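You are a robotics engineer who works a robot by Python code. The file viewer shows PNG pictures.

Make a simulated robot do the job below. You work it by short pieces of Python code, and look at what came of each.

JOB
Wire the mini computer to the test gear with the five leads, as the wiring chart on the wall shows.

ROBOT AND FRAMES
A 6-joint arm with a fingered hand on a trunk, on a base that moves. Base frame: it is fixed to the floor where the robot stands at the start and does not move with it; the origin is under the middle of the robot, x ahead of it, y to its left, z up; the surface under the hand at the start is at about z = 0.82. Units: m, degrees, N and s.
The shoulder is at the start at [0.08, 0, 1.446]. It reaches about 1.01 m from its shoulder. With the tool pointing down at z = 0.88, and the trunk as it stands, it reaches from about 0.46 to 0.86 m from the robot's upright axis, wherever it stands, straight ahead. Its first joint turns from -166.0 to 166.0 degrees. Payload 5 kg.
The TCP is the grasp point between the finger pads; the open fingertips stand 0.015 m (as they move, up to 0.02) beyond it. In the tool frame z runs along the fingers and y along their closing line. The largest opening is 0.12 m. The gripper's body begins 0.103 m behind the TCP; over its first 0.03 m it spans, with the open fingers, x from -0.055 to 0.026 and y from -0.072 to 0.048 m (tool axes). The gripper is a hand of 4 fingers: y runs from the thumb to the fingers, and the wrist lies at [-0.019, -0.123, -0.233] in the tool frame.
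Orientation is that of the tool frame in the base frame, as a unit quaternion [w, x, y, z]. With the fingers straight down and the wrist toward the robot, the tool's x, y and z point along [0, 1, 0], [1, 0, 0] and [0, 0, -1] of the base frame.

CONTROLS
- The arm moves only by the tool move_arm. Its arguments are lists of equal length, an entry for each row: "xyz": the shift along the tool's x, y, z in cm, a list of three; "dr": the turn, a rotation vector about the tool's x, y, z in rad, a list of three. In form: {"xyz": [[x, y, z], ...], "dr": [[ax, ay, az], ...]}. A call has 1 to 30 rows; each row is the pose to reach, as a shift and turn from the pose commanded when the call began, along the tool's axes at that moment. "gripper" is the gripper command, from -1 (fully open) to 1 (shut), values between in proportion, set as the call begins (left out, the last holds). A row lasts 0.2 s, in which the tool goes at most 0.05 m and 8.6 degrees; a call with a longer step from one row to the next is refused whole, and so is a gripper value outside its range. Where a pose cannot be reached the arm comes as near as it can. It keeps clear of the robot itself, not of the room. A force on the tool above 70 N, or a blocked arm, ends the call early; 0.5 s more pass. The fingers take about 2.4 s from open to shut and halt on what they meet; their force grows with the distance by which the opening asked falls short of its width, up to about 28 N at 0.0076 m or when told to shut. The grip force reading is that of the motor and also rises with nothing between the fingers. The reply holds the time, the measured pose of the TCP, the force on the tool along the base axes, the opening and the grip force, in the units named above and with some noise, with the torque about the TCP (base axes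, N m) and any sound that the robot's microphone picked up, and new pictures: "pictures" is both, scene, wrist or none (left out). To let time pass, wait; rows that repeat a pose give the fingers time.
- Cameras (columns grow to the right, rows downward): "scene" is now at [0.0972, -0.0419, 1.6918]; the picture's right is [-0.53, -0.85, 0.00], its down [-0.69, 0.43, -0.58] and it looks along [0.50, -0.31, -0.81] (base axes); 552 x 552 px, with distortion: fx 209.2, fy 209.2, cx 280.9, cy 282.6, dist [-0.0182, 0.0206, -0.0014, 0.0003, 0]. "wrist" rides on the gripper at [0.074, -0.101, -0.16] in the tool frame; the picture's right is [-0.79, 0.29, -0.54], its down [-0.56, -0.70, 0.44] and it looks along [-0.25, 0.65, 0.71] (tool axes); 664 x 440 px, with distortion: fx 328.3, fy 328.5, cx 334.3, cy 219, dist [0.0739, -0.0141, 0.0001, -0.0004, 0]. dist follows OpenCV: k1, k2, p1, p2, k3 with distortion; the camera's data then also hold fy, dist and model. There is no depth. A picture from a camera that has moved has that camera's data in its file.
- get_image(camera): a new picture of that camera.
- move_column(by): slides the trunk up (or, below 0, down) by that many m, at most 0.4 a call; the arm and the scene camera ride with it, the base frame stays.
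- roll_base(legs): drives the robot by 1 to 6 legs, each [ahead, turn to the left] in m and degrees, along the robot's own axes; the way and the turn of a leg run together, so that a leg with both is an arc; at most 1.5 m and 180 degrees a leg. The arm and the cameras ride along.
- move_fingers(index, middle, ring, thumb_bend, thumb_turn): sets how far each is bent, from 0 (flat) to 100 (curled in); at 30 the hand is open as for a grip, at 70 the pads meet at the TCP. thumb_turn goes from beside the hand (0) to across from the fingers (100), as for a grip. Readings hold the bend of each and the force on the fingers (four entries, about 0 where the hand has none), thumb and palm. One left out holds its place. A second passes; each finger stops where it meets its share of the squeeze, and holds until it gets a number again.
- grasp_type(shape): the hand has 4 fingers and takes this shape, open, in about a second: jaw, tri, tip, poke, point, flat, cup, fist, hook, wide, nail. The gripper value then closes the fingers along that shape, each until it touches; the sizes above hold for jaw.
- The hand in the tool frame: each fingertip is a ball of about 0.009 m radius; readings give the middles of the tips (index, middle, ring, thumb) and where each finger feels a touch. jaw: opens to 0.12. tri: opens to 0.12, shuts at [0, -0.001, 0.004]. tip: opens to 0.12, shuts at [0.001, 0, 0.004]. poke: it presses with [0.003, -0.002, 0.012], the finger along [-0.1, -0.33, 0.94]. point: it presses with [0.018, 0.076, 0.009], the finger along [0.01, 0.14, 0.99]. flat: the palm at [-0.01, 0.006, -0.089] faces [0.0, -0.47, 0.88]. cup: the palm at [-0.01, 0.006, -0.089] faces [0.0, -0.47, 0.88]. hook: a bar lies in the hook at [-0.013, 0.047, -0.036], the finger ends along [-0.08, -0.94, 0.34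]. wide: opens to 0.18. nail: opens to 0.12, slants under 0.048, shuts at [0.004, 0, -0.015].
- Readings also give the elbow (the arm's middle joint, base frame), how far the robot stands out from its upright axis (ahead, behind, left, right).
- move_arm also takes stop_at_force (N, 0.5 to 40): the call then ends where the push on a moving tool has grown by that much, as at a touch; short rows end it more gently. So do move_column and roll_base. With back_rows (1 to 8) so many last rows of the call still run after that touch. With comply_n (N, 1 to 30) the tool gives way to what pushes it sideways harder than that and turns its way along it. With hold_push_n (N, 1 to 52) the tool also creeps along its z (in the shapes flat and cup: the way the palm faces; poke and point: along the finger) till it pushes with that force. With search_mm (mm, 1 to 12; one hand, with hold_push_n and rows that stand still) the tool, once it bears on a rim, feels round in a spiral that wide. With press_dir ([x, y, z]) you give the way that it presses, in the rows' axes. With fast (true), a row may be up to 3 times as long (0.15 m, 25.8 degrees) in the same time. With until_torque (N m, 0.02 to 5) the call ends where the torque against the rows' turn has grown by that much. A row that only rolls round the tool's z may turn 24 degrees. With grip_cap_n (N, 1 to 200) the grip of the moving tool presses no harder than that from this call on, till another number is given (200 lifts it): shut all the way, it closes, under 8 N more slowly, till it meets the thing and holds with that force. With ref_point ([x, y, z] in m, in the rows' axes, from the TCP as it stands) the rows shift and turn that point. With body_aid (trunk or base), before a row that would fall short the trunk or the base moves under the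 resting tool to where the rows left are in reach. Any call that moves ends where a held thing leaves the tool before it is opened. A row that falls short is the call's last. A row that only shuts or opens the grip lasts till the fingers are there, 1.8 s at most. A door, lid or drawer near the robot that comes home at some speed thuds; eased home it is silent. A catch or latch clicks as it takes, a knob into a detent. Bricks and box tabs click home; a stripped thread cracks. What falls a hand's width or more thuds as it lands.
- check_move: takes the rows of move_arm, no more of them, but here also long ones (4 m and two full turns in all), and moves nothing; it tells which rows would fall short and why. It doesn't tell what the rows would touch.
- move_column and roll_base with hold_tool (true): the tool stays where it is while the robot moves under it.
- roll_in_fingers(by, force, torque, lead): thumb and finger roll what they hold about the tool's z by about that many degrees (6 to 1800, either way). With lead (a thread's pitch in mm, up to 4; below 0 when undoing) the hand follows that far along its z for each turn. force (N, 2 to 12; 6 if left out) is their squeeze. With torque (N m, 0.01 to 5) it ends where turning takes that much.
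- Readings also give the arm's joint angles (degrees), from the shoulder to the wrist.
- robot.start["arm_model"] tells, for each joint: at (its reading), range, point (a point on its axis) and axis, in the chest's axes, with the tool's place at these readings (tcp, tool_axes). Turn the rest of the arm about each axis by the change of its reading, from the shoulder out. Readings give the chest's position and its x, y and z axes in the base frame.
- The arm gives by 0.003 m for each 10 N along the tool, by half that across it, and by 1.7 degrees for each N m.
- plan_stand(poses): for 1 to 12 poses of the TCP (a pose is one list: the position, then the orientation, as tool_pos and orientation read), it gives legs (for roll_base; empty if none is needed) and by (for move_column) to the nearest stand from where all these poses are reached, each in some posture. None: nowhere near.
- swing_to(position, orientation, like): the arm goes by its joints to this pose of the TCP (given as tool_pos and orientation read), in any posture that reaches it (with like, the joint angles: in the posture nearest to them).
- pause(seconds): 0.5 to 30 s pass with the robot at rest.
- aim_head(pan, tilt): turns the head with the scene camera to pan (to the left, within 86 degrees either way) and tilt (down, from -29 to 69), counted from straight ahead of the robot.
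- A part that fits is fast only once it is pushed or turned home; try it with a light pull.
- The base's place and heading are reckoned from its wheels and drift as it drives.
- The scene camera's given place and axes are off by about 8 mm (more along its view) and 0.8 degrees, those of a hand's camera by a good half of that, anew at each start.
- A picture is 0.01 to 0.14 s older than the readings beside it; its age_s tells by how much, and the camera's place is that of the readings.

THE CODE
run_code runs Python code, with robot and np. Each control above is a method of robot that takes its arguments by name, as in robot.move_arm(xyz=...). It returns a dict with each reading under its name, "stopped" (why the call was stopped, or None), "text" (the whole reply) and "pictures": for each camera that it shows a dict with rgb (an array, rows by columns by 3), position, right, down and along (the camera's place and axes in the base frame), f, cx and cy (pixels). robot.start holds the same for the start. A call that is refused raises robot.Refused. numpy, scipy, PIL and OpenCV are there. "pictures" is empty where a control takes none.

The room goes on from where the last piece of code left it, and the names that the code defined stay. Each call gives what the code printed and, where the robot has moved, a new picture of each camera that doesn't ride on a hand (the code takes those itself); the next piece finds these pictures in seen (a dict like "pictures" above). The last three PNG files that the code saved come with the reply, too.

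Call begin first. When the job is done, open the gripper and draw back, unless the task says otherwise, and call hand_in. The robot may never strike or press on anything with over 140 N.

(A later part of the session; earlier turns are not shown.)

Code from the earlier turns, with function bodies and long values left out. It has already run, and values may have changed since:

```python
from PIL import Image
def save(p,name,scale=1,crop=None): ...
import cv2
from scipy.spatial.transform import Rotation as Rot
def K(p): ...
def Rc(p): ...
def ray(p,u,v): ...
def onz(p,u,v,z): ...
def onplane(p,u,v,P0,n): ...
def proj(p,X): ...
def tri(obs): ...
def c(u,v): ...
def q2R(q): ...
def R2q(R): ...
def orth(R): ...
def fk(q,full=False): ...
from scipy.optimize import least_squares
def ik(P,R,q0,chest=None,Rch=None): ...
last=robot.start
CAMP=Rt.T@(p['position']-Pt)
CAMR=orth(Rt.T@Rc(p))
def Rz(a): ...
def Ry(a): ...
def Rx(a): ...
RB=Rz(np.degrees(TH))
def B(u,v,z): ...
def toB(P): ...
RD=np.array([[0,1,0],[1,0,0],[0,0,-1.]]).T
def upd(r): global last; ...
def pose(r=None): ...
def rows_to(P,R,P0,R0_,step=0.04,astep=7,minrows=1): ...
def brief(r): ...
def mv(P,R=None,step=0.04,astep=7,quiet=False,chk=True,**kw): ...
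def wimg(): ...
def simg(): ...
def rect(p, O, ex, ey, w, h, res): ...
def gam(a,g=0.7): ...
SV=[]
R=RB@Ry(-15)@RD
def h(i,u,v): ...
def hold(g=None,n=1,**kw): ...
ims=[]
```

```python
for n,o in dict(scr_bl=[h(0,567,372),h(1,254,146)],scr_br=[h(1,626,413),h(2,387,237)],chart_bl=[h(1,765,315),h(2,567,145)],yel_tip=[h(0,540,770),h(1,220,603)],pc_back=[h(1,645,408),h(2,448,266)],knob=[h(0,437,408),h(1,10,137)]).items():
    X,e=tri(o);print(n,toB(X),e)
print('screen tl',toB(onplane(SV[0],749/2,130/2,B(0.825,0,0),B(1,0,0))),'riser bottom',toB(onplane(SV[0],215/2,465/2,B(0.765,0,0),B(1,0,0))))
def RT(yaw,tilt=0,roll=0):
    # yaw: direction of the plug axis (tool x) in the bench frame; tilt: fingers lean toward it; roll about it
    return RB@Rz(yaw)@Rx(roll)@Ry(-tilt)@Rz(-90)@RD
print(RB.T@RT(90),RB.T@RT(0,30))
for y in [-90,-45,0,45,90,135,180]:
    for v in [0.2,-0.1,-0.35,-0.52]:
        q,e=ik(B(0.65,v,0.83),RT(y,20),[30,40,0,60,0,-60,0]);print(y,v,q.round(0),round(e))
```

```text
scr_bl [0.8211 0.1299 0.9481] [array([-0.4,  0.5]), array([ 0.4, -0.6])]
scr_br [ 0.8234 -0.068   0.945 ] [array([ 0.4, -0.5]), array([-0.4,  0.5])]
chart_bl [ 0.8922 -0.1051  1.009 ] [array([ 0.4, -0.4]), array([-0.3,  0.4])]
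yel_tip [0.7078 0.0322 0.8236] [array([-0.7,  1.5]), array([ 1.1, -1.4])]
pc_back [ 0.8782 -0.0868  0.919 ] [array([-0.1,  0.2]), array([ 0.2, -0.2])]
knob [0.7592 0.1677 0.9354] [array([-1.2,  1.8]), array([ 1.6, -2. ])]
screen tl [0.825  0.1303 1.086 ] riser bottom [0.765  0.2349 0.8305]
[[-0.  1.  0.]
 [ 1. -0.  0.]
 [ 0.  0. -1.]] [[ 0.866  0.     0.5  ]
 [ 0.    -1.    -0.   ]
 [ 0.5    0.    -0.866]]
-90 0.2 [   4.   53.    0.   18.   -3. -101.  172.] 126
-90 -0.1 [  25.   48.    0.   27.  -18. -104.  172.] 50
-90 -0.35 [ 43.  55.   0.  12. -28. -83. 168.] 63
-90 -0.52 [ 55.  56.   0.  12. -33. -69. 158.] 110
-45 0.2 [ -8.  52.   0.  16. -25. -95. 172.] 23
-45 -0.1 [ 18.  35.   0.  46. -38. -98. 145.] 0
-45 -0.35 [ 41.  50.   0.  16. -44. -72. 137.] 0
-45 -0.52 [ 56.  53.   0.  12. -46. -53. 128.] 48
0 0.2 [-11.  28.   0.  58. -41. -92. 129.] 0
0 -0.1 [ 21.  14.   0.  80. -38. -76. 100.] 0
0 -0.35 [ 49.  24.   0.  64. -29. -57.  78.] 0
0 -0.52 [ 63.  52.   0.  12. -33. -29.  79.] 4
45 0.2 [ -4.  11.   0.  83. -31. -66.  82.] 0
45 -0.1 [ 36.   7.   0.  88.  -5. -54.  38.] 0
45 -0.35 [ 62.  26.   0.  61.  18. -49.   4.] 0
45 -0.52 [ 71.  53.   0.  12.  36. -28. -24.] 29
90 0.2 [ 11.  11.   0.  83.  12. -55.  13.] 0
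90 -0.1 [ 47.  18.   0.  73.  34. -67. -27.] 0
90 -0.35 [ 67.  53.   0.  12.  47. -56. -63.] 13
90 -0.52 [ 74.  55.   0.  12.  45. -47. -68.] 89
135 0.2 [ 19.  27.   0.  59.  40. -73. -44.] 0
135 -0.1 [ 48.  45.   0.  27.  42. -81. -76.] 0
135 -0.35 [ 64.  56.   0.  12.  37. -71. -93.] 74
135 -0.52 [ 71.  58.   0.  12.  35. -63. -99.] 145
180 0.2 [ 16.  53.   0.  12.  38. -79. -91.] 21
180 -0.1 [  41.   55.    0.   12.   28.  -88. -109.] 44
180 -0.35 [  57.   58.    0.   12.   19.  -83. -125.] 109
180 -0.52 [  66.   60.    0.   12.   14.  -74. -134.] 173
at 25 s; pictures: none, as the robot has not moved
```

```python
upd(robot.grasp_type(shape='tip'));hold(0.6,3)
w=wimg()
HM=np.zeros((440,664),'u1')
cv2.fillPoly(HM,[np.array([(325,265),(355,205),(420,130),(470,115),(664,150),(664,440),(560,440),(490,340),(400,395),(300,360),(295,310)])],1)
PORT=dict(psu=[0.770,0.185,0.894],mvid=[0.7664,-0.0224,0.8928],dcin=[0.7635,-0.1086,0.8935],vid=[0.763,-0.1438,0.894],lan=[0.7628,-0.1786,0.8938],usb1=[0.762,-0.2137,0.8944],usb2=[0.7622,-0.25,0.8936])
def camat(P,R):
    Rr=R@CAMR
    return dict(position=P+R@CAMP,right=Rr[:,0],down=Rr[:,1],along=Rr[:,2],f=328.3,fy=328.5,cx=334.3,cy=219.0,dist=w['dist'])
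def visible(p,X):
    Xc=(X-p['position'])@Rc(p)
    if Xc[2]<0.05: return False
    u,v=proj(p,X)[0]
    return 15<u<649 and 15<v<425 and not HM[int(v),int(u)]
rng=np.random.default_rng(1)
CAL=[]
for yaw in [120,105,90,75,60,45,30,15,0,-15]:
  best=[]
  for it in range(150):
    P=B(rng.uniform(.58,.68),rng.uniform(-.3,.1),rng.uniform(.90,1.0));R=RT(yaw,rng.uniform(-5,40),rng.uniform(-25,25))
    c_=camat(P,R);n=[k for k in PORT if visible(c_,B(*PORT[k]))]
    cb=toB(c_['position'])
    if len(n)>=6 and cb[0]<0.66 and cb[2]>0.97:
        best.append((np.linalg.norm(cb-PORT['vid']),P,R))
  best.sort(key=lambda a:a[0]);k=0
  for d,P,R in best[::3]:
    q,e=ik(P,R,[30,15,0,90,0,-70,90-yaw])
    pts=fk(q,True)[2]
    if e<1 and abs(q[5])>20 and abs(q[5])<105 and pts[3][2]+1.445>1.0:
        CAL.append((P,R));print(yaw,round(d,3),toB(P),q.round(0));k+=1
        if k==2: break
```

```text
120 0.362 [ 0.6717 -0.2842  0.9529] [ 67.  55.   0.  17.  62. -82. -89.]
105 0.314 [ 0.6592 -0.2914  0.9039] [ 62.  49.   0.  34.  38. -78. -56.]
105 0.393 [ 0.6084 -0.2569  0.9735] [ 69.  23.   0.  82.  57. -83. -58.]
90 0.293 [ 0.6319 -0.2495  0.9005] [ 60.  46.   0.  38.  32. -86. -27.]
90 0.31 [ 0.6746 -0.2657  0.9352] [ 62.  29.   0.  70.  44. -71. -41.]
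75 0.262 [ 0.6679 -0.1979  0.9226] [ 45.  19.   0.  90.   6. -70. -10.]
75 0.285 [ 0.6746 -0.2523  0.905 ] [ 61.  29.   0.  65.  43. -68. -24.]
60 0.256 [ 0.6371 -0.1809  0.9016] [ 45.  20.   0.  88.   4. -80.   9.]
60 0.295 [ 0.6396 -0.2123  0.9535] [ 50.  27.   0.  86.  10. -90.   8.]
45 0.26 [ 0.6485 -0.1347  0.9134] [ 44.  20.   0.  89.   8. -85.  33.]
45 0.28 [ 0.6616 -0.195   0.9108] [ 53.   8.   0.  90.  28. -47.  14.]
30 0.261 [ 0.6497 -0.1556  0.9075] [ 42.  12.   0.  96.  -1. -71.  49.]
30 0.283 [ 0.6612 -0.1114  0.9442] [ 23.  17.   0.  95. -35. -84.  53.]
15 0.259 [ 0.6688 -0.1255  0.9033] [ 23.   7.   0.  91. -48. -60.  88.]
15 0.284 [ 0.6214 -0.0846  0.9323] [ 25.  17.   0.  97. -26. -99.  65.]
0 0.278 [ 0.6744 -0.0774  0.9149] [ 24.   9.   0.  97. -25. -73. 104.]
0 0.301 [ 0.6345 -0.0612  0.9111] [ 17.   8.   0.  99. -38. -83. 100.]
-15 0.298 [ 0.6182 -0.0967  0.9446] [ 28.  12.   0. 105. -19. -98. 104.]
-15 0.36 [0.6703 0.0406 0.9582] [ 10.  17.   0.  98. -28. -98. 125.]
at 29 s; pictures: scene
```

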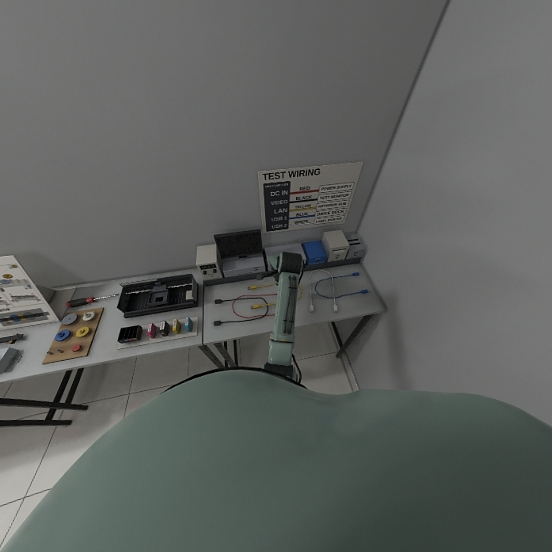

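```python
CV=[]
def settle(t=0.6): return upd(robot.pause(seconds=t))
def wshot():
    r=settle();w=wimg();w['P'],w['R']=pose(r);w['tips']=np.array(r['fingertips']);return w
for P,R in CAL[2:]:
    try: r=mv(P,R,quiet=True)
    except Exception as e: print(e);continue
    if r['stopped']: brief(r);break
    w=wshot();CV.append(w)
    print((w['P']-P)*1000,np.degrees(Rot.from_matrix(w['R']@R.T).as_rotvec()).round(2),w['R'].T@(w['position']-w['P']),last['chest position'])
def sheet(ims,n,name):
    ims=list(ims)
    while len(ims)%n: ims.append(np.zeros_like(ims[0]))
    Image.fromarray(np.vstack([np.hstack(ims[i:i+n]) for i in range(0,len(ims),n)])).save(name)
sheet([gam(w['rgb']) for w in CV[:6]],2,'a.png');sheet([gam(w['rgb']) for w in CV[6:12]],2,'b.png');sheet([gam(w['rgb']) for w in CV[12:]],2,'c.png')
```

```text
[2.8084 2.2795 1.0865] [-0.46  0.11  0.26] [ 0.073  -0.1013 -0.1606] [0.0013, -0.0004, 1.4471]
[-2.349  -1.4839  2.1894] [ 0.37 -0.05 -0.26] [ 0.074  -0.1021 -0.1593] [0.0001, -0.0005, 1.4457]
[-0.5582  0.4792 -0.0956] [-0.13 -0.01  0.01] [ 0.0726 -0.101  -0.1602] [-0.0006, 0.0001, 1.4467]
[ 0.7341 -0.8973  0.8326] [0.06 0.23 0.12] [ 0.0752 -0.0996 -0.1608] [0.0005, 0.0009, 1.4447]
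[-0.4533 -0.0536 -1.1683] [-0.21 -0.15  0.1 ] [ 0.0736 -0.0999 -0.1592] [0.0006, 0.0012, 1.4447]
[ 0.7864 -0.0344  0.356 ] [ 0.2  -0.14  0.17] [ 0.0732 -0.1011 -0.1591] [0.0005, 0.001, 1.4447]
[-1.1426 -0.0303  1.4729] [-0.15  0.3  -0.33] [ 0.0737 -0.1009 -0.1602] [0.0006, 0.0013, 1.4447]
[ 1.5152 -1.2552  1.6904] [ 0.3  -0.15  0.18] [ 0.0737 -0.101  -0.1598] [0.0005, 0.001, 1.4447]
[-0.5486  1.2303 -2.85  ] [-0.21 -0.1  -0.03] [ 0.0746 -0.1001 -0.1604] [0.0006, 0.0011, 1.4447]
[-0.1615  0.6641  0.9253] [0.18 0.05 0.29] [ 0.0737 -0.1003 -0.1606] [0.001, -0.0006, 1.4467]
[ 0.3253 -0.9763  0.1992] [-0.14 -0.16 -0.24] [ 0.0744 -0.1016 -0.1609] [-0.0005, 0.0001, 1.4469]
[-0.9691  0.3258 -0.154 ] [-0.25  0.14  0.03] [ 0.0749 -0.1004 -0.16  ] [-0.0001, 0.0002, 1.4469]
[-0.4463 -0.0216  0.7332] [ 0.2   0.12 -0.11] [ 0.0749 -0.101  -0.1592] [-0.0003, 0.0002, 1.4469]
[ 1.2622  0.3274 -1.3002] [-0.01 -0.05 -0.01] [ 0.0741 -0.1014 -0.1611] [-0.0002, 0.0002, 1.4469]
[-0.1585  0.3016  1.0165] [ 0.17  0.05 -0.07] [ 0.0731 -0.1015 -0.1596] [-0.0003, 0.0002, 1.4469]
[ 0.139  -0.0447 -1.6973] [ 0.03 -0.1   0.46] [ 0.0736 -0.101  -0.1614] [-0.0003, 0.0001, 1.4469]
[-0.7904 -0.5476  1.1134] [-0.13  0.09 -0.3 ] [ 0.0742 -0.1    -0.1604] [0.0001, -0.0009, 1.4455]
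at 62 s; pictures: scene, a.png, b.png, c.png
```

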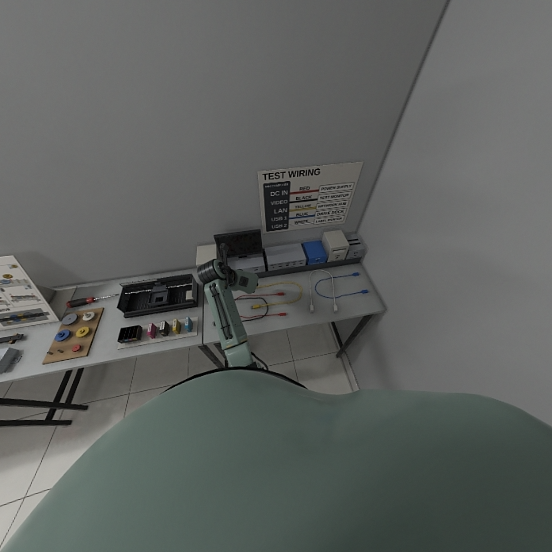

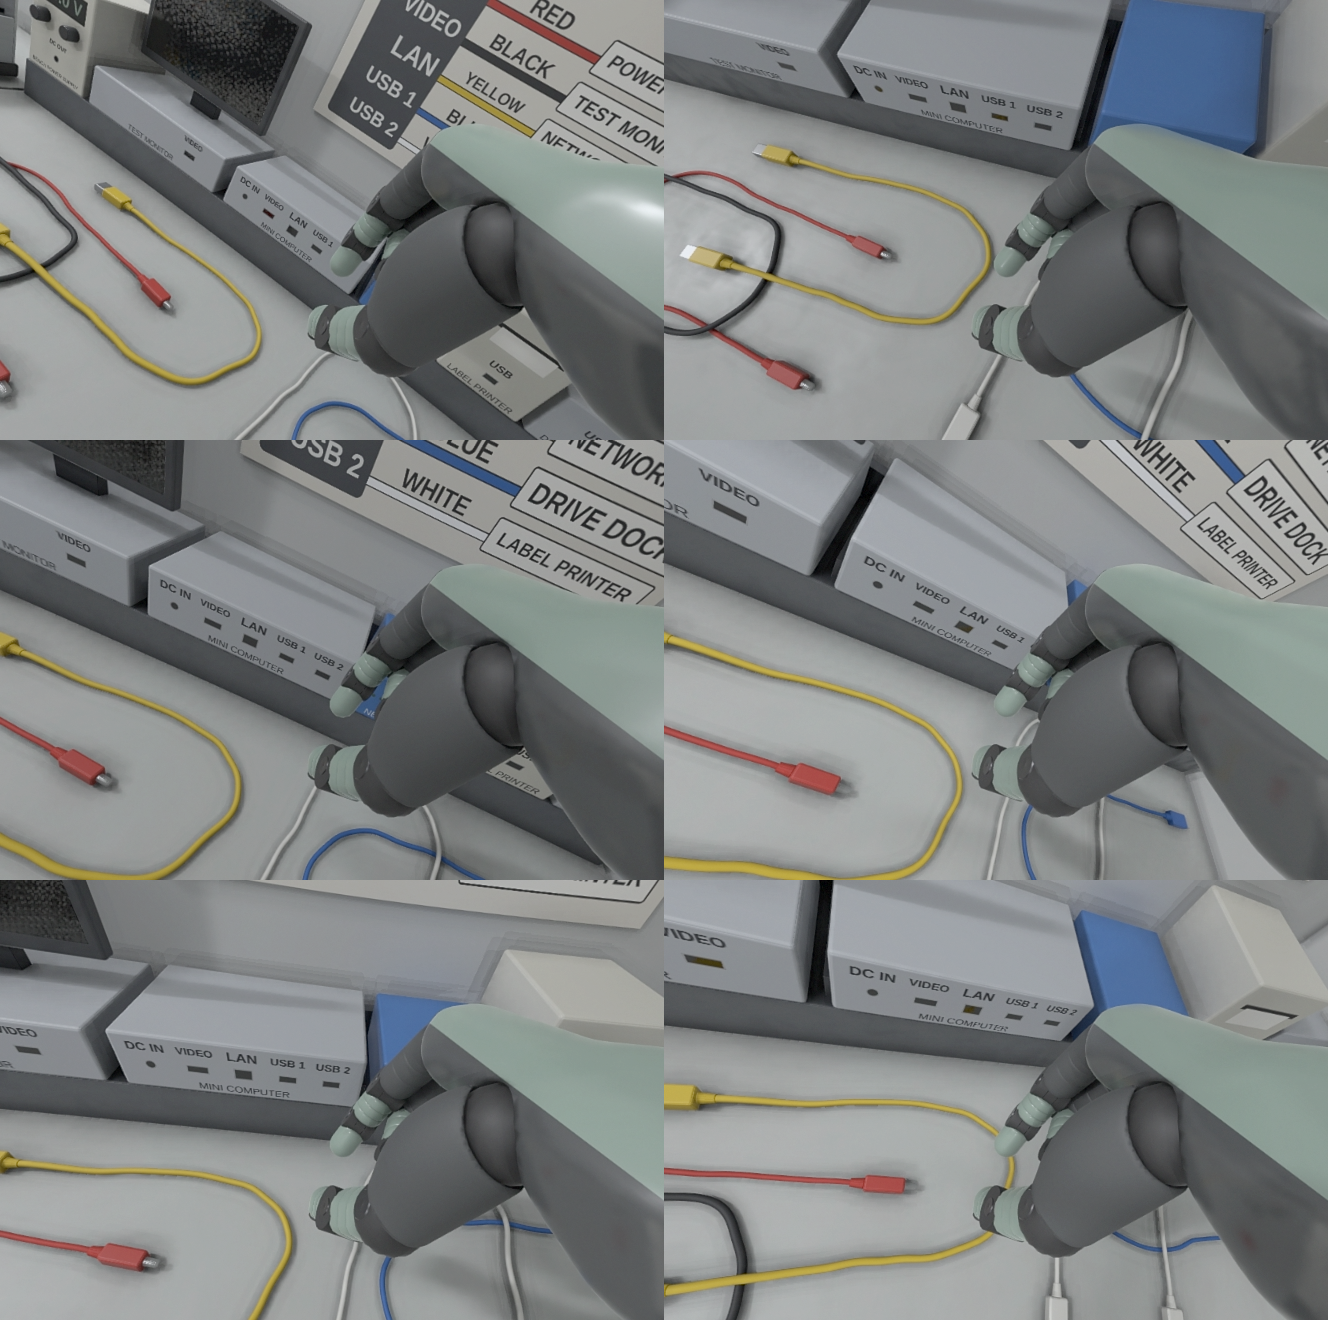

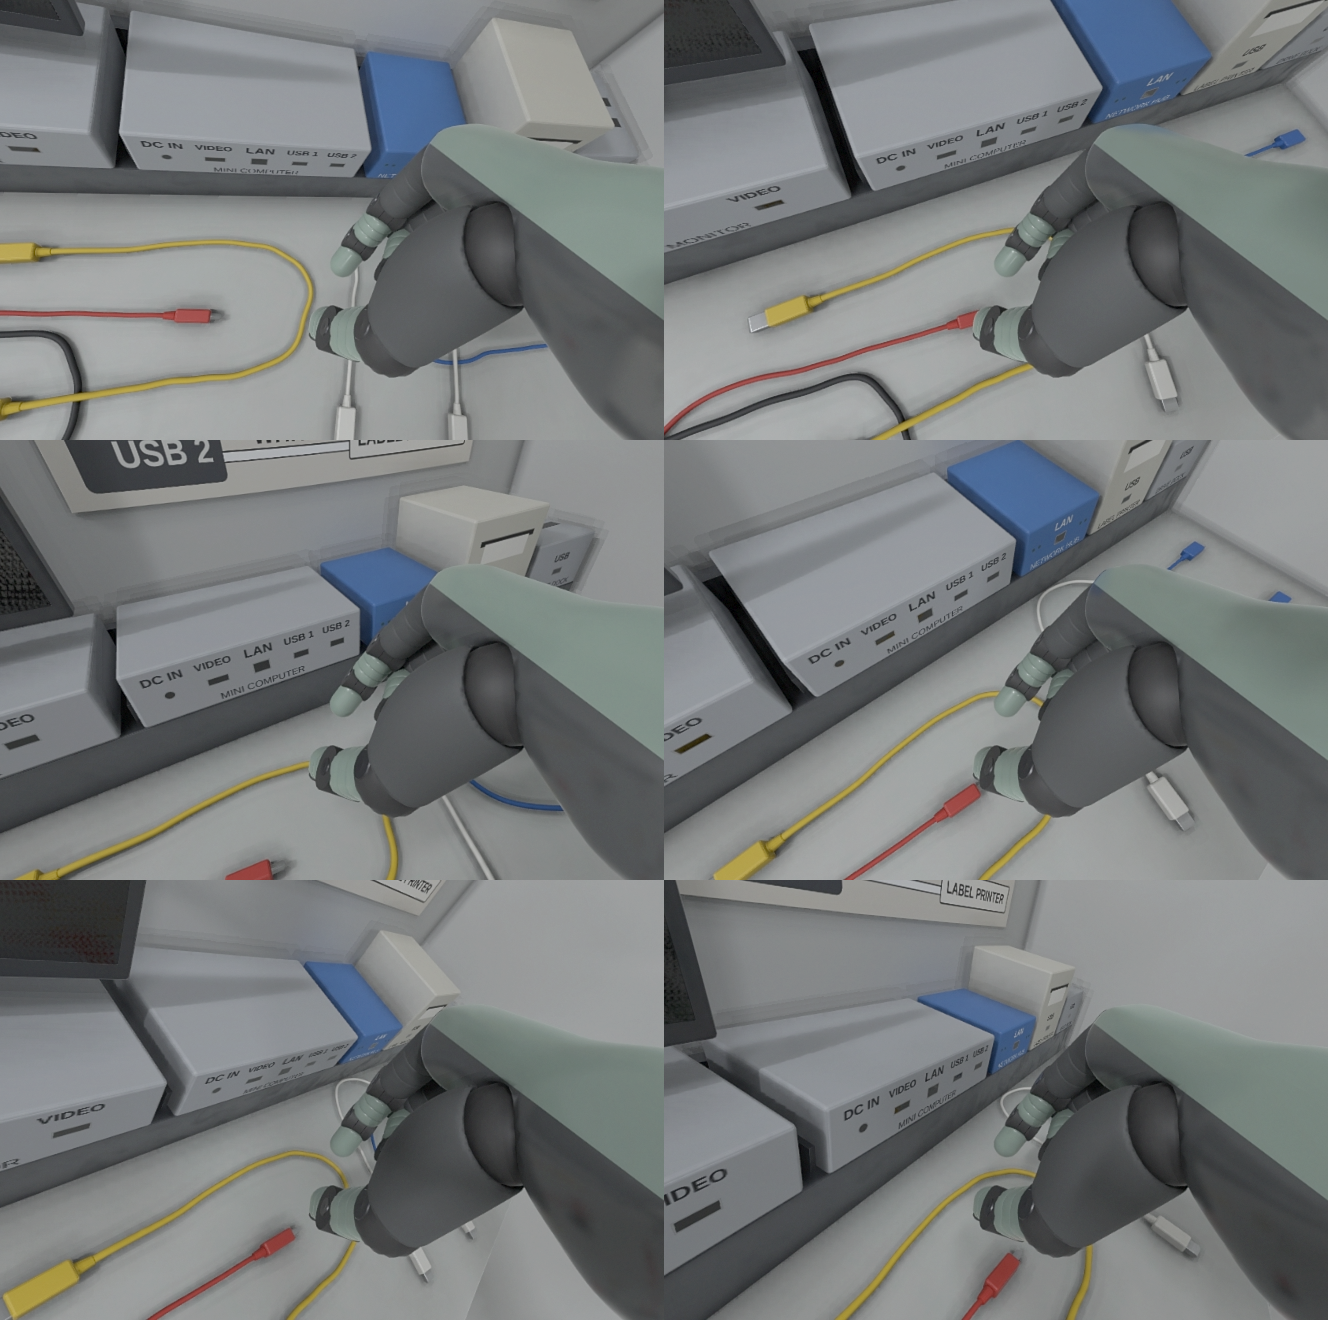

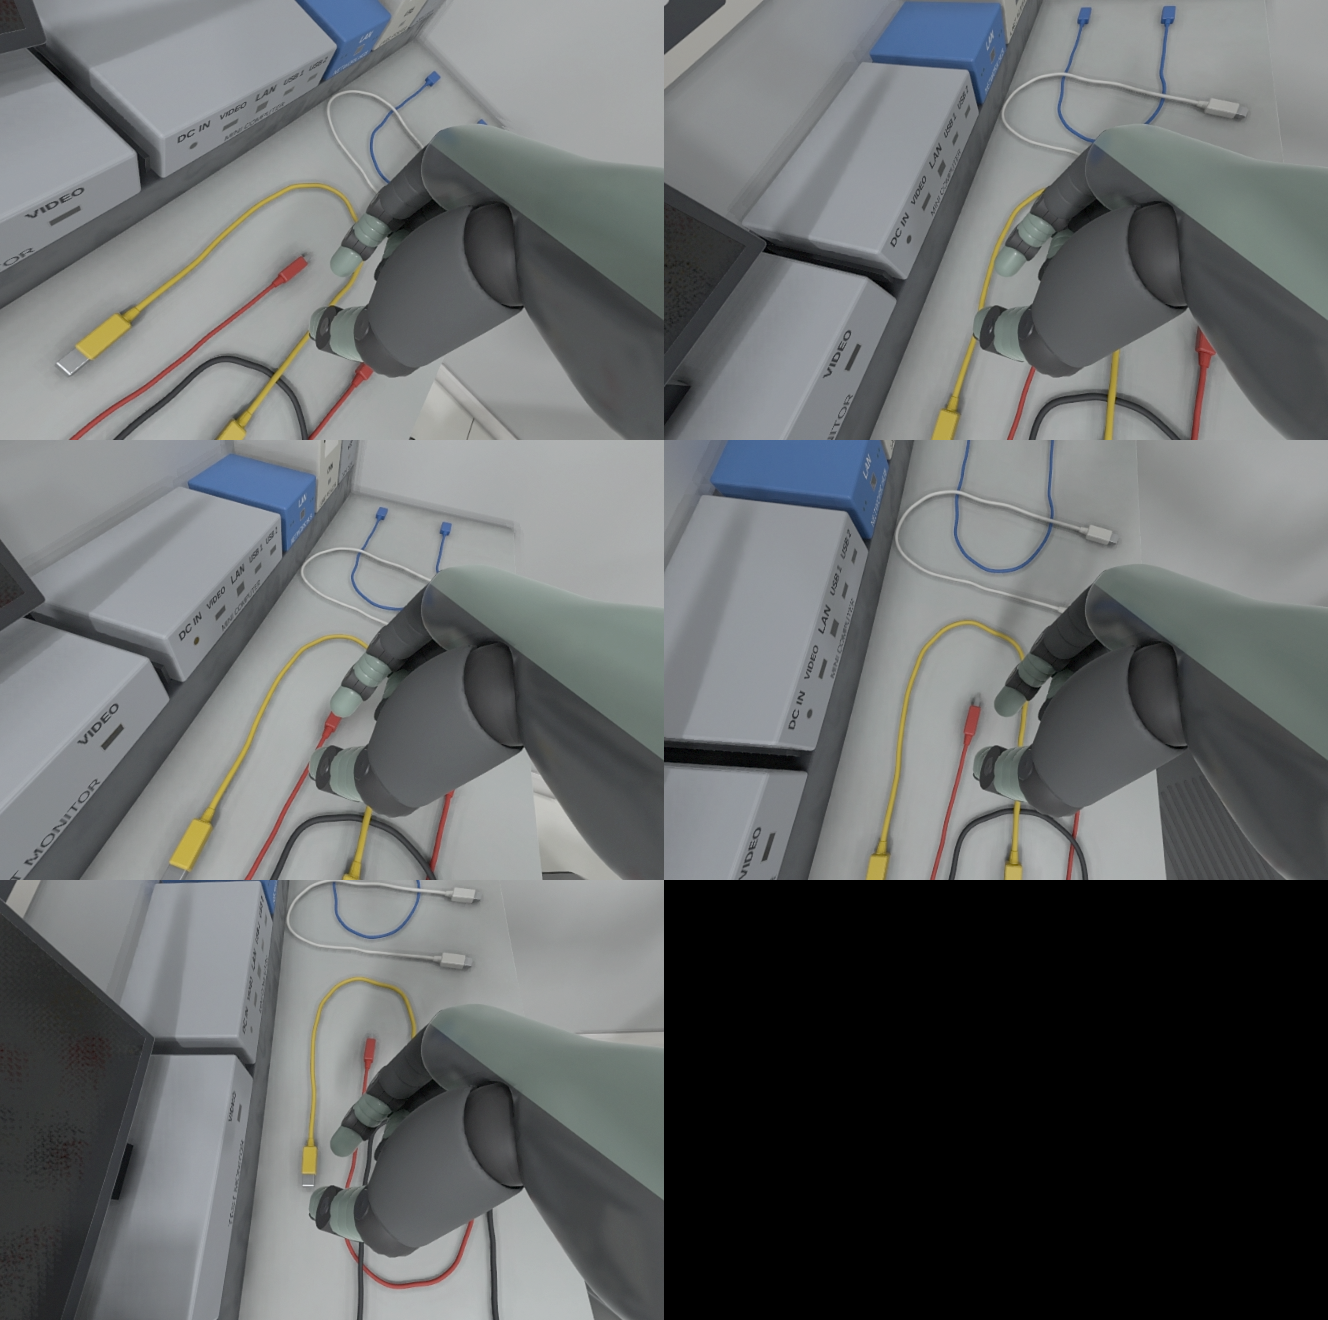

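```python
from scipy import ndimage as ndi
PORT.update(hub=[0.762,-0.335,0.894],prn=[0.762,-0.435,0.894],dock=[0.762,-0.53,0.894])
for n,o in dict(hub=[h(1,930,793),(CV[7],1150-664,93),(CV[9],1060-664,538-440)],prn=[h(2,892,772),(CV[0],489,379),(CV[7],1240-664,64),(CV[9],1126-664,498-440)],dock=[h(2,1018,855),(CV[8],556,571-440),(CV[9],1179-664,467-440)],psu=[h(0,363,432),(CV[0],56,58)]).items():
    X,e=tri(o);print(n,toB(X),e);PORT[n]=toB(X)
def findport(w,Xb,dbg=None):
    res=0.00025;W,H=0.036,0.026
    O=B(Xb[0],Xb[1]+W/2,Xb[2]+H/2)
    im=rect(w,O,B(0,-1,0),[0,0,-1],W,H,res)
    g=im.astype(float).max(2);bg=np.percentile(g,70)
    gs=ndi.gaussian_filter(g,2)
    c0=gs[52-16:52+16,72-16:72+16];lo=c0.min()
    m=gs<(bg+lo)/2
    m=ndi.binary_opening(m,np.ones((7,7)))
    lab,n=ndi.label(m)
    best=None
    for i in range(1,n+1):
        ys,xs=np.nonzero(lab==i);d=np.hypot(xs.mean()-72,ys.mean()-52)
        if d<20 and len(xs)>150 and xs.min()>0 and xs.max()<143 and ys.min()>0 and ys.max()<103 and (best is None or d<best[0]): best=(d,i)
    if dbg is not None: dbg.append(im)
    if best is None: return None
    mm=ndi.binary_dilation(lab==best[1],iterations=5)
    lo=np.percentile(g[lab==best[1]],60)
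    wt=np.clip((bg-g)/(bg-lo+1e-6),0,1)*mm;wt=np.clip(wt-.2,0,.6)
    cy,cx=ndi.center_of_mass(wt)
    if dbg is not None: cv2.circle(im,(int(cx),int(cy)),2,(255,0,0),-1)
    X=O+B(0,-1,0)*cx*res+np.array([0,0,-1])*cy*res
    return proj(w,X)[0]
OBS=[];dbg=[]
names=['mvid','dcin','vid','lan','usb1','usb2','prn']
for i,w in enumerate(CV):
    for k in names:
        if visible(w,B(*PORT[k])):
            uv=findport(w,PORT[k],dbg)
            if uv is not None: OBS.append((i,k,uv))
        else: dbg.append(np.zeros((104,144,3),'u1'))
sheet([d[:103,:143] for d in dbg],7,'a.png');print(len(OBS))
```

```text
hub [ 0.7495 -0.3213  0.9041] [array([-0.2,  0.5]), array([-0.7,  1.3]), array([ 0., -2.])]
prn [ 0.7546 -0.4338  0.8957] [array([-1.3,  0.8]), array([ 0., -0.]), array([-0.1, -0.2]), array([ 0.6, -1.7])]
dock [ 0.7544 -0.5339  0.8941] [array([-2.1,  0.7]), array([ 1.5, -0.8]), array([-0.4, -1.7])]
psu [0.7692 0.1887 0.8941] [array([ 0.1, -0.1]), array([-0.1,  0.1])]
44
at 62 s; pictures: a.png
```

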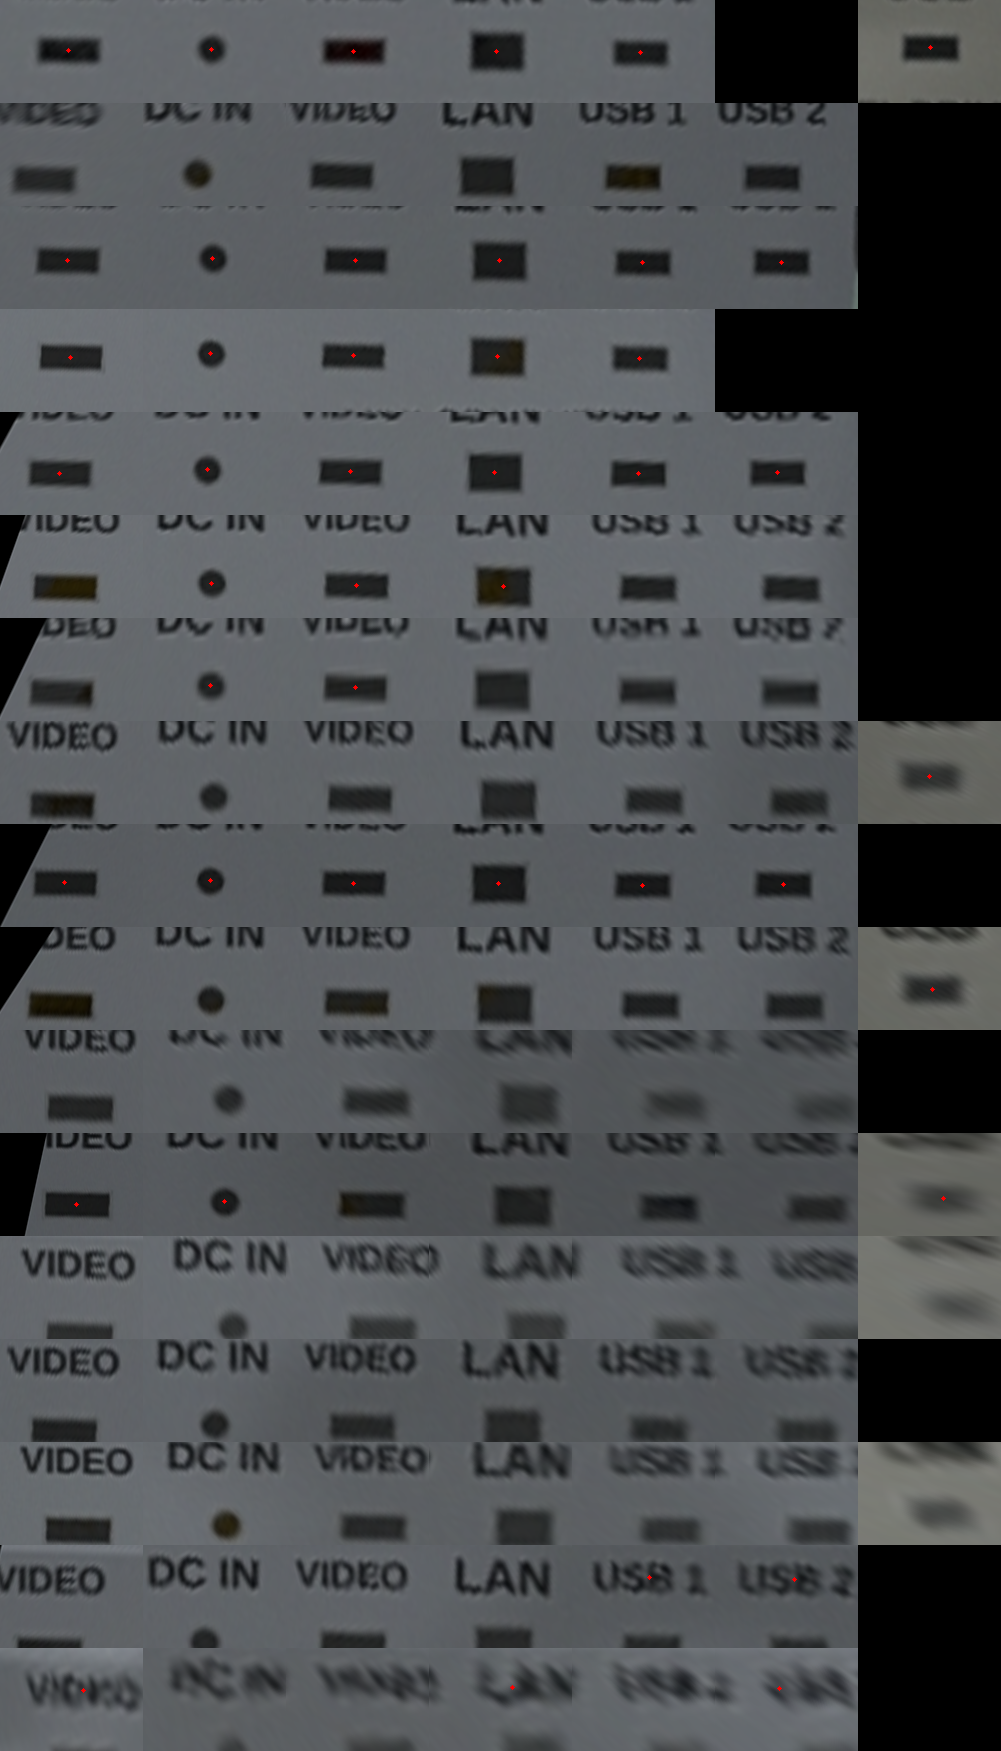

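```python
def corr(w,x,mode=0):
    c_=dict(w)
    if mode==0:
        Rr=orth(Rc(w));pos=np.array(w['position'])
    else:
        Rr=w['R']@CAMR;pos=w['P']+w['R']@np.array([0.074,-0.101,-0.16])
    c_['position']=pos+Rr@x[:3];Rr=Rr@Rot.from_rotvec(x[3:6]).as_matrix()
    c_['right'],c_['down'],c_['along']=Rr.T
    return c_
def BA(OBS,mode=0):
    ks=sorted(set(o[1] for o in OBS))
    def f(x):
        cs=[corr(w,x[:6],mode) for w in CV];Xs={k:x[6+3*j:9+3*j] for j,k in enumerate(ks)}
        return np.r_[np.concatenate([proj(cs[i],B(*Xs[k]))[0]-uv for i,k,uv in OBS]),x[:3]/0.005*.5,x[3:6]/0.01*.5]
    r=least_squares(f,np.r_[np.zeros(6),np.concatenate([PORT[k] for k in ks])],loss='soft_l1',f_scale=0.7,x_scale=0.001)
    cov=np.linalg.inv(r.jac.T@r.jac)*0.25
    return r.x[:6],{k:r.x[6+3*j:9+3*j] for j,k in enumerate(ks)},r.fun[:-6].reshape(-1,2),np.sqrt(np.diag(cov))[:9]
OBS=[o for o in OBS if o[0]<15]
for it in range(3):
    HE,Xs,res,sd=BA(OBS);PORT.update(Xs)
    print(len(OBS),HE,np.sqrt((res**2).mean()),sd)
    OBS=[];dbg=[]
    for i,w in enumerate(CV):
        w=corr(w,HE)
        for k in names:
            if visible(w,B(*PORT[k])):
                uv=findport(w,PORT[k],dbg)
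                if uv is not None: OBS.append((i,k,uv))
            else: dbg.append(np.zeros((104,144,3),'u1'))
for mode in (1,0):
    HE,Xs,res,sd=BA(OBS,mode);print(mode,HE,np.sqrt((res**2).mean()),sd);print(Xs)
    for i in range(len(CV)): print(i,np.mean([r_ for o,r_ in zip(OBS,res) if o[0]==i],0).round(2),end=';')
PORT.update(Xs)
sheet([d[:103,:143] for d in dbg],7,'a.png')
```

```text
39 [-0.0014  0.0001 -0.0038  0.0044 -0.002  -0.0012] 0.7284040951579804 [0.0008 0.0008 0.0009 0.0024 0.0023 0.0027 0.0005 0.0005 0.0005]
106 [-0.0017  0.0006 -0.0032  0.0042 -0.0024  0.0014] 0.6820470466890014 [0.0004 0.0004 0.0004 0.0013 0.0013 0.0011 0.0002 0.0002 0.0003]
106 [-0.0017  0.0006 -0.0032  0.0042 -0.0024  0.0014] 0.6822720884106654 [0.0004 0.0004 0.0004 0.0013 0.0013 0.0011 0.0002 0.0002 0.0003]
1 [-0.003  -0.     -0.0009  0.0031 -0.0039 -0.0009] 0.6876454400778432 [0.0005 0.0004 0.0004 0.0012 0.0016 0.0011 0.0002 0.0002 0.0003]
{'dcin': array([ 0.7612, -0.1041,  0.895 ]), 'lan': array([ 0.7605, -0.1739,  0.8948]), 'mvid': array([ 0.7622, -0.0195,  0.8951]), 'prn': array([ 0.7573, -0.431 ,  0.8948]), 'usb1': array([ 0.76  , -0.2089,  0.8947]), 'usb2': array([ 0.7598, -0.2439,  0.8946]), 'vid': array([ 0.7608, -0.139 ,  0.895 ])}
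0 [0.6  0.08];1 [ 0.08 -0.49];2 [-0.31 -0.04];3 [ 0.45 -1.25];4 [-0.03 -0.11];5 [0.79 0.36];6 [-0.94  0.35];7 [-0.73  0.91];8 [0.28 0.66];9 [ 0.57 -0.32];10 [-0.25  0.86];11 [ 0.38 -0.54];12 [-2.15 -0.24];13 [-0.25 -0.67];14 [-0.03  0.31];15 [-0.2  -0.51];16 [0.8  0.48];0 [-0.0017  0.0006 -0.0032  0.0042 -0.0024  0.0014] 0.6822023120320969 [0.0004 0.0004 0.0004 0.0013 0.0013 0.0011 0.0002 0.0002 0.0003]
{'dcin': array([ 0.7613, -0.1045,  0.895 ]), 'lan': array([ 0.7602, -0.175 ,  0.8949]), 'mvid': array([ 0.7626, -0.0189,  0.895 ]), 'prn': array([ 0.7566, -0.4346,  0.8947]), 'usb1': array([ 0.7596, -0.2102,  0.895 ]), 'usb2': array([ 0.7591, -0.2454,  0.8949]), 'vid': array([ 0.7607, -0.1398,  0.895 ])}
0 [ 0.21 -0.4 ];1 [ 0.79 -0.89];2 [-0.48 -0.53];3 [-0.18  2.14];4 [ 0.49 -0.14];5 [ 0.53 -1.2 ];6 [-0.33  0.36];7 [-0.97  0.44];8 [0.5  0.75];9 [0.07 0.11];10 [0.17 1.23];11 [ 0.17 -0.56];12 [-0.76  0.72];13 [ 0.02 -0.39];14 [ 0.07 -0.27];15 [-0.45 -0.7 ];16 [0.23 0.82];
at 62 s; pictures: a.png
```

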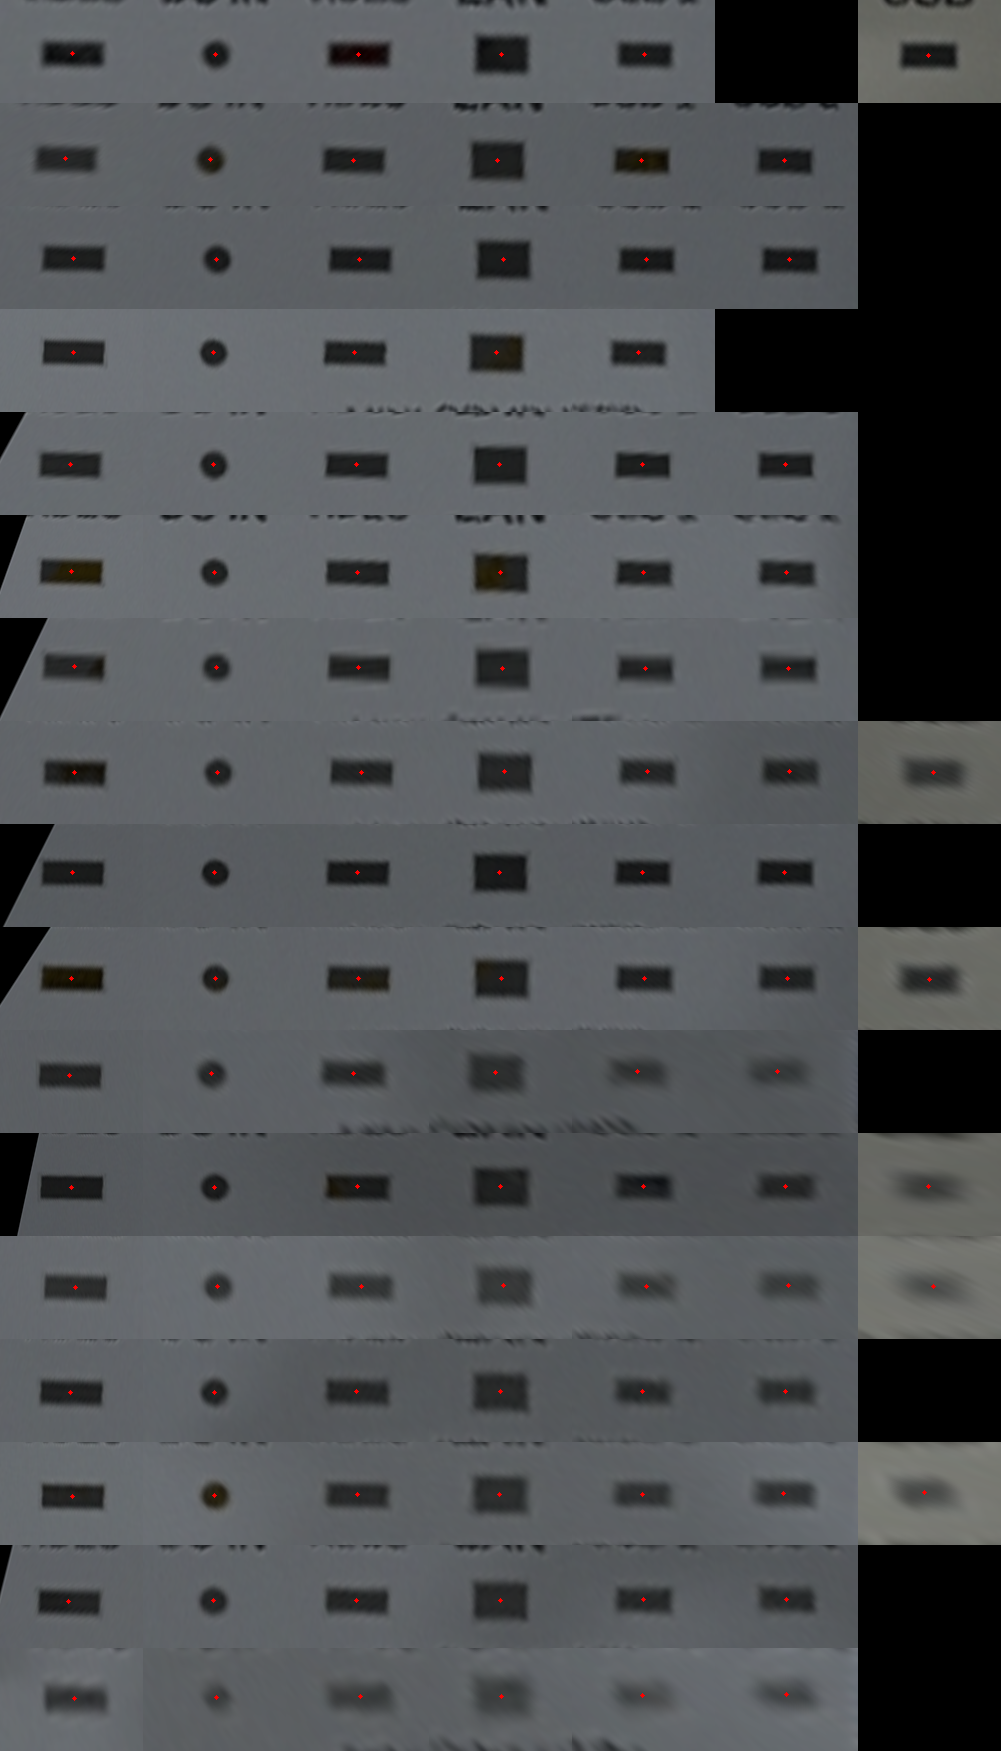

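```python
Rm=Rot.from_matrix([orth(w['R'].T@Rc(w)) for w in CV]).mean().as_matrix()
Pm=np.mean([w['R'].T@(w['position']-w['P']) for w in CV],0)
print(Pm,np.degrees(Rot.from_matrix(Rm.T@CAMR).as_rotvec()))
def toolavg(w):
    R2=orth(Rc(w))@Rm.T;P2=w['position']-R2@Pm
    R=Rot.from_matrix([w['R'],R2]).mean().as_matrix()
    return (w['P']+P2)/2,R,P2-w['P'],Rot.from_matrix(R2@w['R'].T).as_rotvec()
TA=[toolavg(w) for w in CV]
print(np.std([t[2] for t in TA],0),np.degrees(np.std([t[3] for t in TA],0)))
off=dict(dcin=2,vid=1,lan=0,usb1=-1,usb2=-2)
def mk(P,R,cp,cr):
    Rr=R@cr
    return dict(position=P+R@cp,right=Rr[:,0],down=Rr[:,1],along=Rr[:,2],f=328.3,fy=328.5,cx=334.3,cy=219.0,dist=w['dist'])
def f(x):
    cp=Pm+x[:3];cr=Rm@Rot.from_rotvec(x[3:6]).as_matrix()
    L=x[6:9];a=x[9];d=B(-np.sin(a),np.cos(a),0)
    X={k:B(*L)+d*.035*o for k,o in off.items()};X['mvid']=B(*L)+d*x[10];X['prn']=B(*L)+d*x[11]
    n=x[12:].reshape(-1,6)
    cs=[mk(t[0]+m[:3],Rot.from_rotvec(m[3:]).as_matrix()@t[1],cp,cr) for t,m in zip(TA,n)]
    return np.r_[np.concatenate([(proj(cs[i],X[k])[0]-uv)/0.15 for i,k,uv in OBS]),x[:3]/0.004,x[3:6]/0.008,(n[:,:3]/0.0004).ravel(),(n[:,3:]/0.0012).ravel()]
r=least_squares(f,np.r_[np.zeros(6),PORT['lan'],-0.012,0.155,-0.258,np.zeros(6*len(CV))],x_scale=0.001,loss='soft_l1',f_scale=2)
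print(r.x[:12],np.sqrt(np.diag(np.linalg.inv(r.jac.T@r.jac)))[:12],np.sqrt(np.mean(r.fun[:2*len(OBS)]**2))*.15,r.x[12:].reshape(-1,6).std(0))
CP=Pm+r.x[:3];CR=Rm@Rot.from_rotvec(r.x[3:6]).as_matrix();BAx=r.x.copy()
# fingertips drawn into the picture
c0=mk(np.zeros(3),np.eye(3),CP,CR)
tips=np.mean([w['tips'] for w in CV],0);print(tips,np.std([w['tips'] for w in CV],0))
im=cv2.resize(gam(CV[4]['rgb'])[200:400,260:460],None,fx=5,fy=5,interpolation=cv2.INTER_CUBIC)
for t in tips[[0,3]]:
    uv=(proj(c0,t)[0]-[260,200]+.5)*5-.5;rad=0.009/np.linalg.norm(t-CP)*328.3*5
    cv2.circle(im,tuple(np.round(uv).astype(int)),int(rad),(255,0,0),1)
Image.fromarray(im).save('a.png')
```

```text
[ 0.0739 -0.1008 -0.1602] [ 0.0215  0.1529 -0.0421]
[0.0007 0.0005 0.0007] [0.074  0.0896 0.0617]
[ 0.0026 -0.0023  0.0005  0.0041  0.0001 -0.0004  0.7602 -0.1744  0.895  -0.0138  0.155  -0.2579] [0.0004 0.0003 0.0004 0.0008 0.001  0.0012 0.0002 0.0002 0.0004 0.0015 0.0001 0.0003] 0.05603324168312783 [0.0003 0.0003 0.0004 0.0006 0.0003 0.0005]
[[ 0.0021  0.0207  0.0049]
 [-0.0124 -0.0041 -0.0552]
 [-0.0328 -0.0079 -0.065 ]
 [ 0.0001 -0.0215  0.0026]] [[0.     0.     0.    ]
 [0.     0.     0.    ]
 [0.     0.     0.    ]
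 [0.0006 0.0004 0.0003]]
at 62 s; pictures: a.png
```

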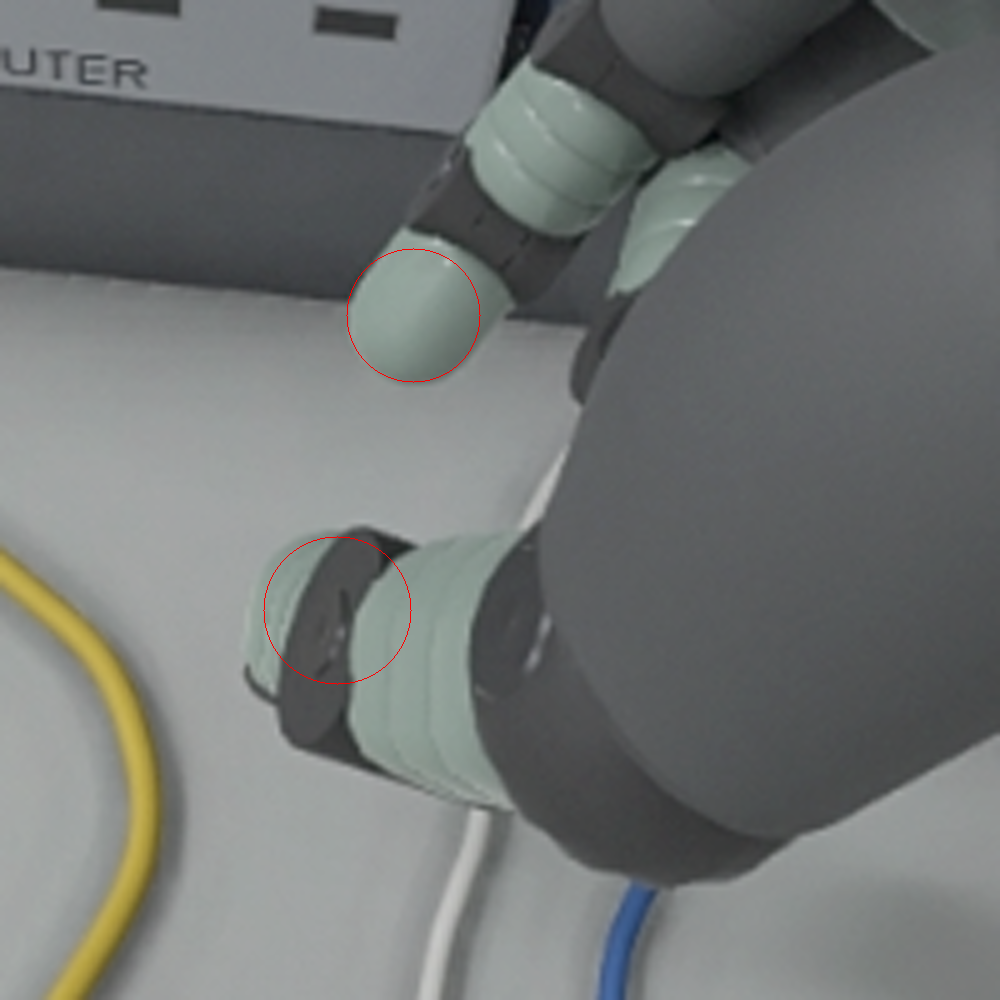

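```python
Lb=B(*BAx[6:9]);TH=np.radians(-20.7)+BAx[9];RB=Rz(np.degrees(TH));L=toB(Lb);print(np.degrees(TH),L)
for k,o in off.items(): PORT[k]=L+[0,.035*o,0]
PORT['mvid']=L+[0,BAx[10],0];PORT['prn']=L+[0,BAx[11],0];PORT['psu']=L+[0,0.365,0];PORT['hub']=L+[0,-0.159,0];PORT['dock']=L+[0,-0.358,0]
def wshot(t=0.5):
    r=settle(t);w=wimg();w['P'],w['R']=pose(r)
    P,R,_,_=toolavg(w)
    c_=mk(P,R,CP,CR);c_.update(rgb=w['rgb'],P=P,R=R,tips=np.array(r['fingertips']),raw=w);return c_
for i in range(5):
    w=wshot();print(w['raw']['P'],w['raw']['position'],last['orientation'],last['chest position'],last['robot x, y, heading'],last['joint angles'])
CVc=[]
for w in CV:
    P,R,_,_=toolavg(w);c_=mk(P,R,CP,CR);c_['rgb']=w['rgb'];CVc.append(c_)
def top(w,u0,v0,su,sv,z=0.83,res=0.0005):
    # top view, u up, v left
    return rect(w,B(u0+su/2,v0+sv/2,z),B(0,-1,0),B(-1,0,0),sv,su,res)
sheet([gam(top(CVc[i],0.62,-0.2,0.3,0.7,res=0.0006)) for i in (1,13,16)],1,'a.png')
```

```text
-21.492586352536627 [ 0.7626 -0.1639  0.895 ]
[ 0.6407 -0.1994  0.9592] [ 0.6375 -0.1635  1.1591] [-0.089, 0.88, -0.342, 0.318] [0.0002, -0.0007, 1.4455] [0.0012, -0.0007, -0.1] [9.7, 16.8, 0.0, 98.5, -27.9, -97.9, 124.6]
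[ 0.6407 -0.1994  0.9592] [ 0.6376 -0.1634  1.1591] [-0.089, 0.88, -0.342, 0.318] [0.0002, -0.0006, 1.4455] [0.0012, -0.0007, -0.1] [9.7, 16.8, 0.0, 98.5, -27.9, -97.9, 124.6]
[ 0.6407 -0.1993  0.9592] [ 0.6376 -0.1634  1.1591] [-0.089, 0.88, -0.342, 0.318] [0.0003, -0.0006, 1.4455] [0.0012, -0.0007, -0.1] [9.7, 16.8, 0.0, 98.5, -27.9, -97.9, 124.6]
[ 0.6407 -0.1993  0.9592] [ 0.6376 -0.1634  1.1591] [-0.089, 0.88, -0.342, 0.318] [0.0003, -0.0006, 1.4455] [0.0012, -0.0007, -0.1] [9.7, 16.8, 0.0, 98.5, -27.9, -97.9, 124.6]
[ 0.6407 -0.1993  0.9592] [ 0.6376 -0.1634  1.1591] [-0.089, 0.88, -0.342, 0.318] [0.0003, -0.0006, 1.4455] [0.0012, -0.0007, -0.1] [9.7, 16.8, 0.0, 98.5, -27.9, -97.9, 124.6]
at 64 s; pictures: scene, a.png
```

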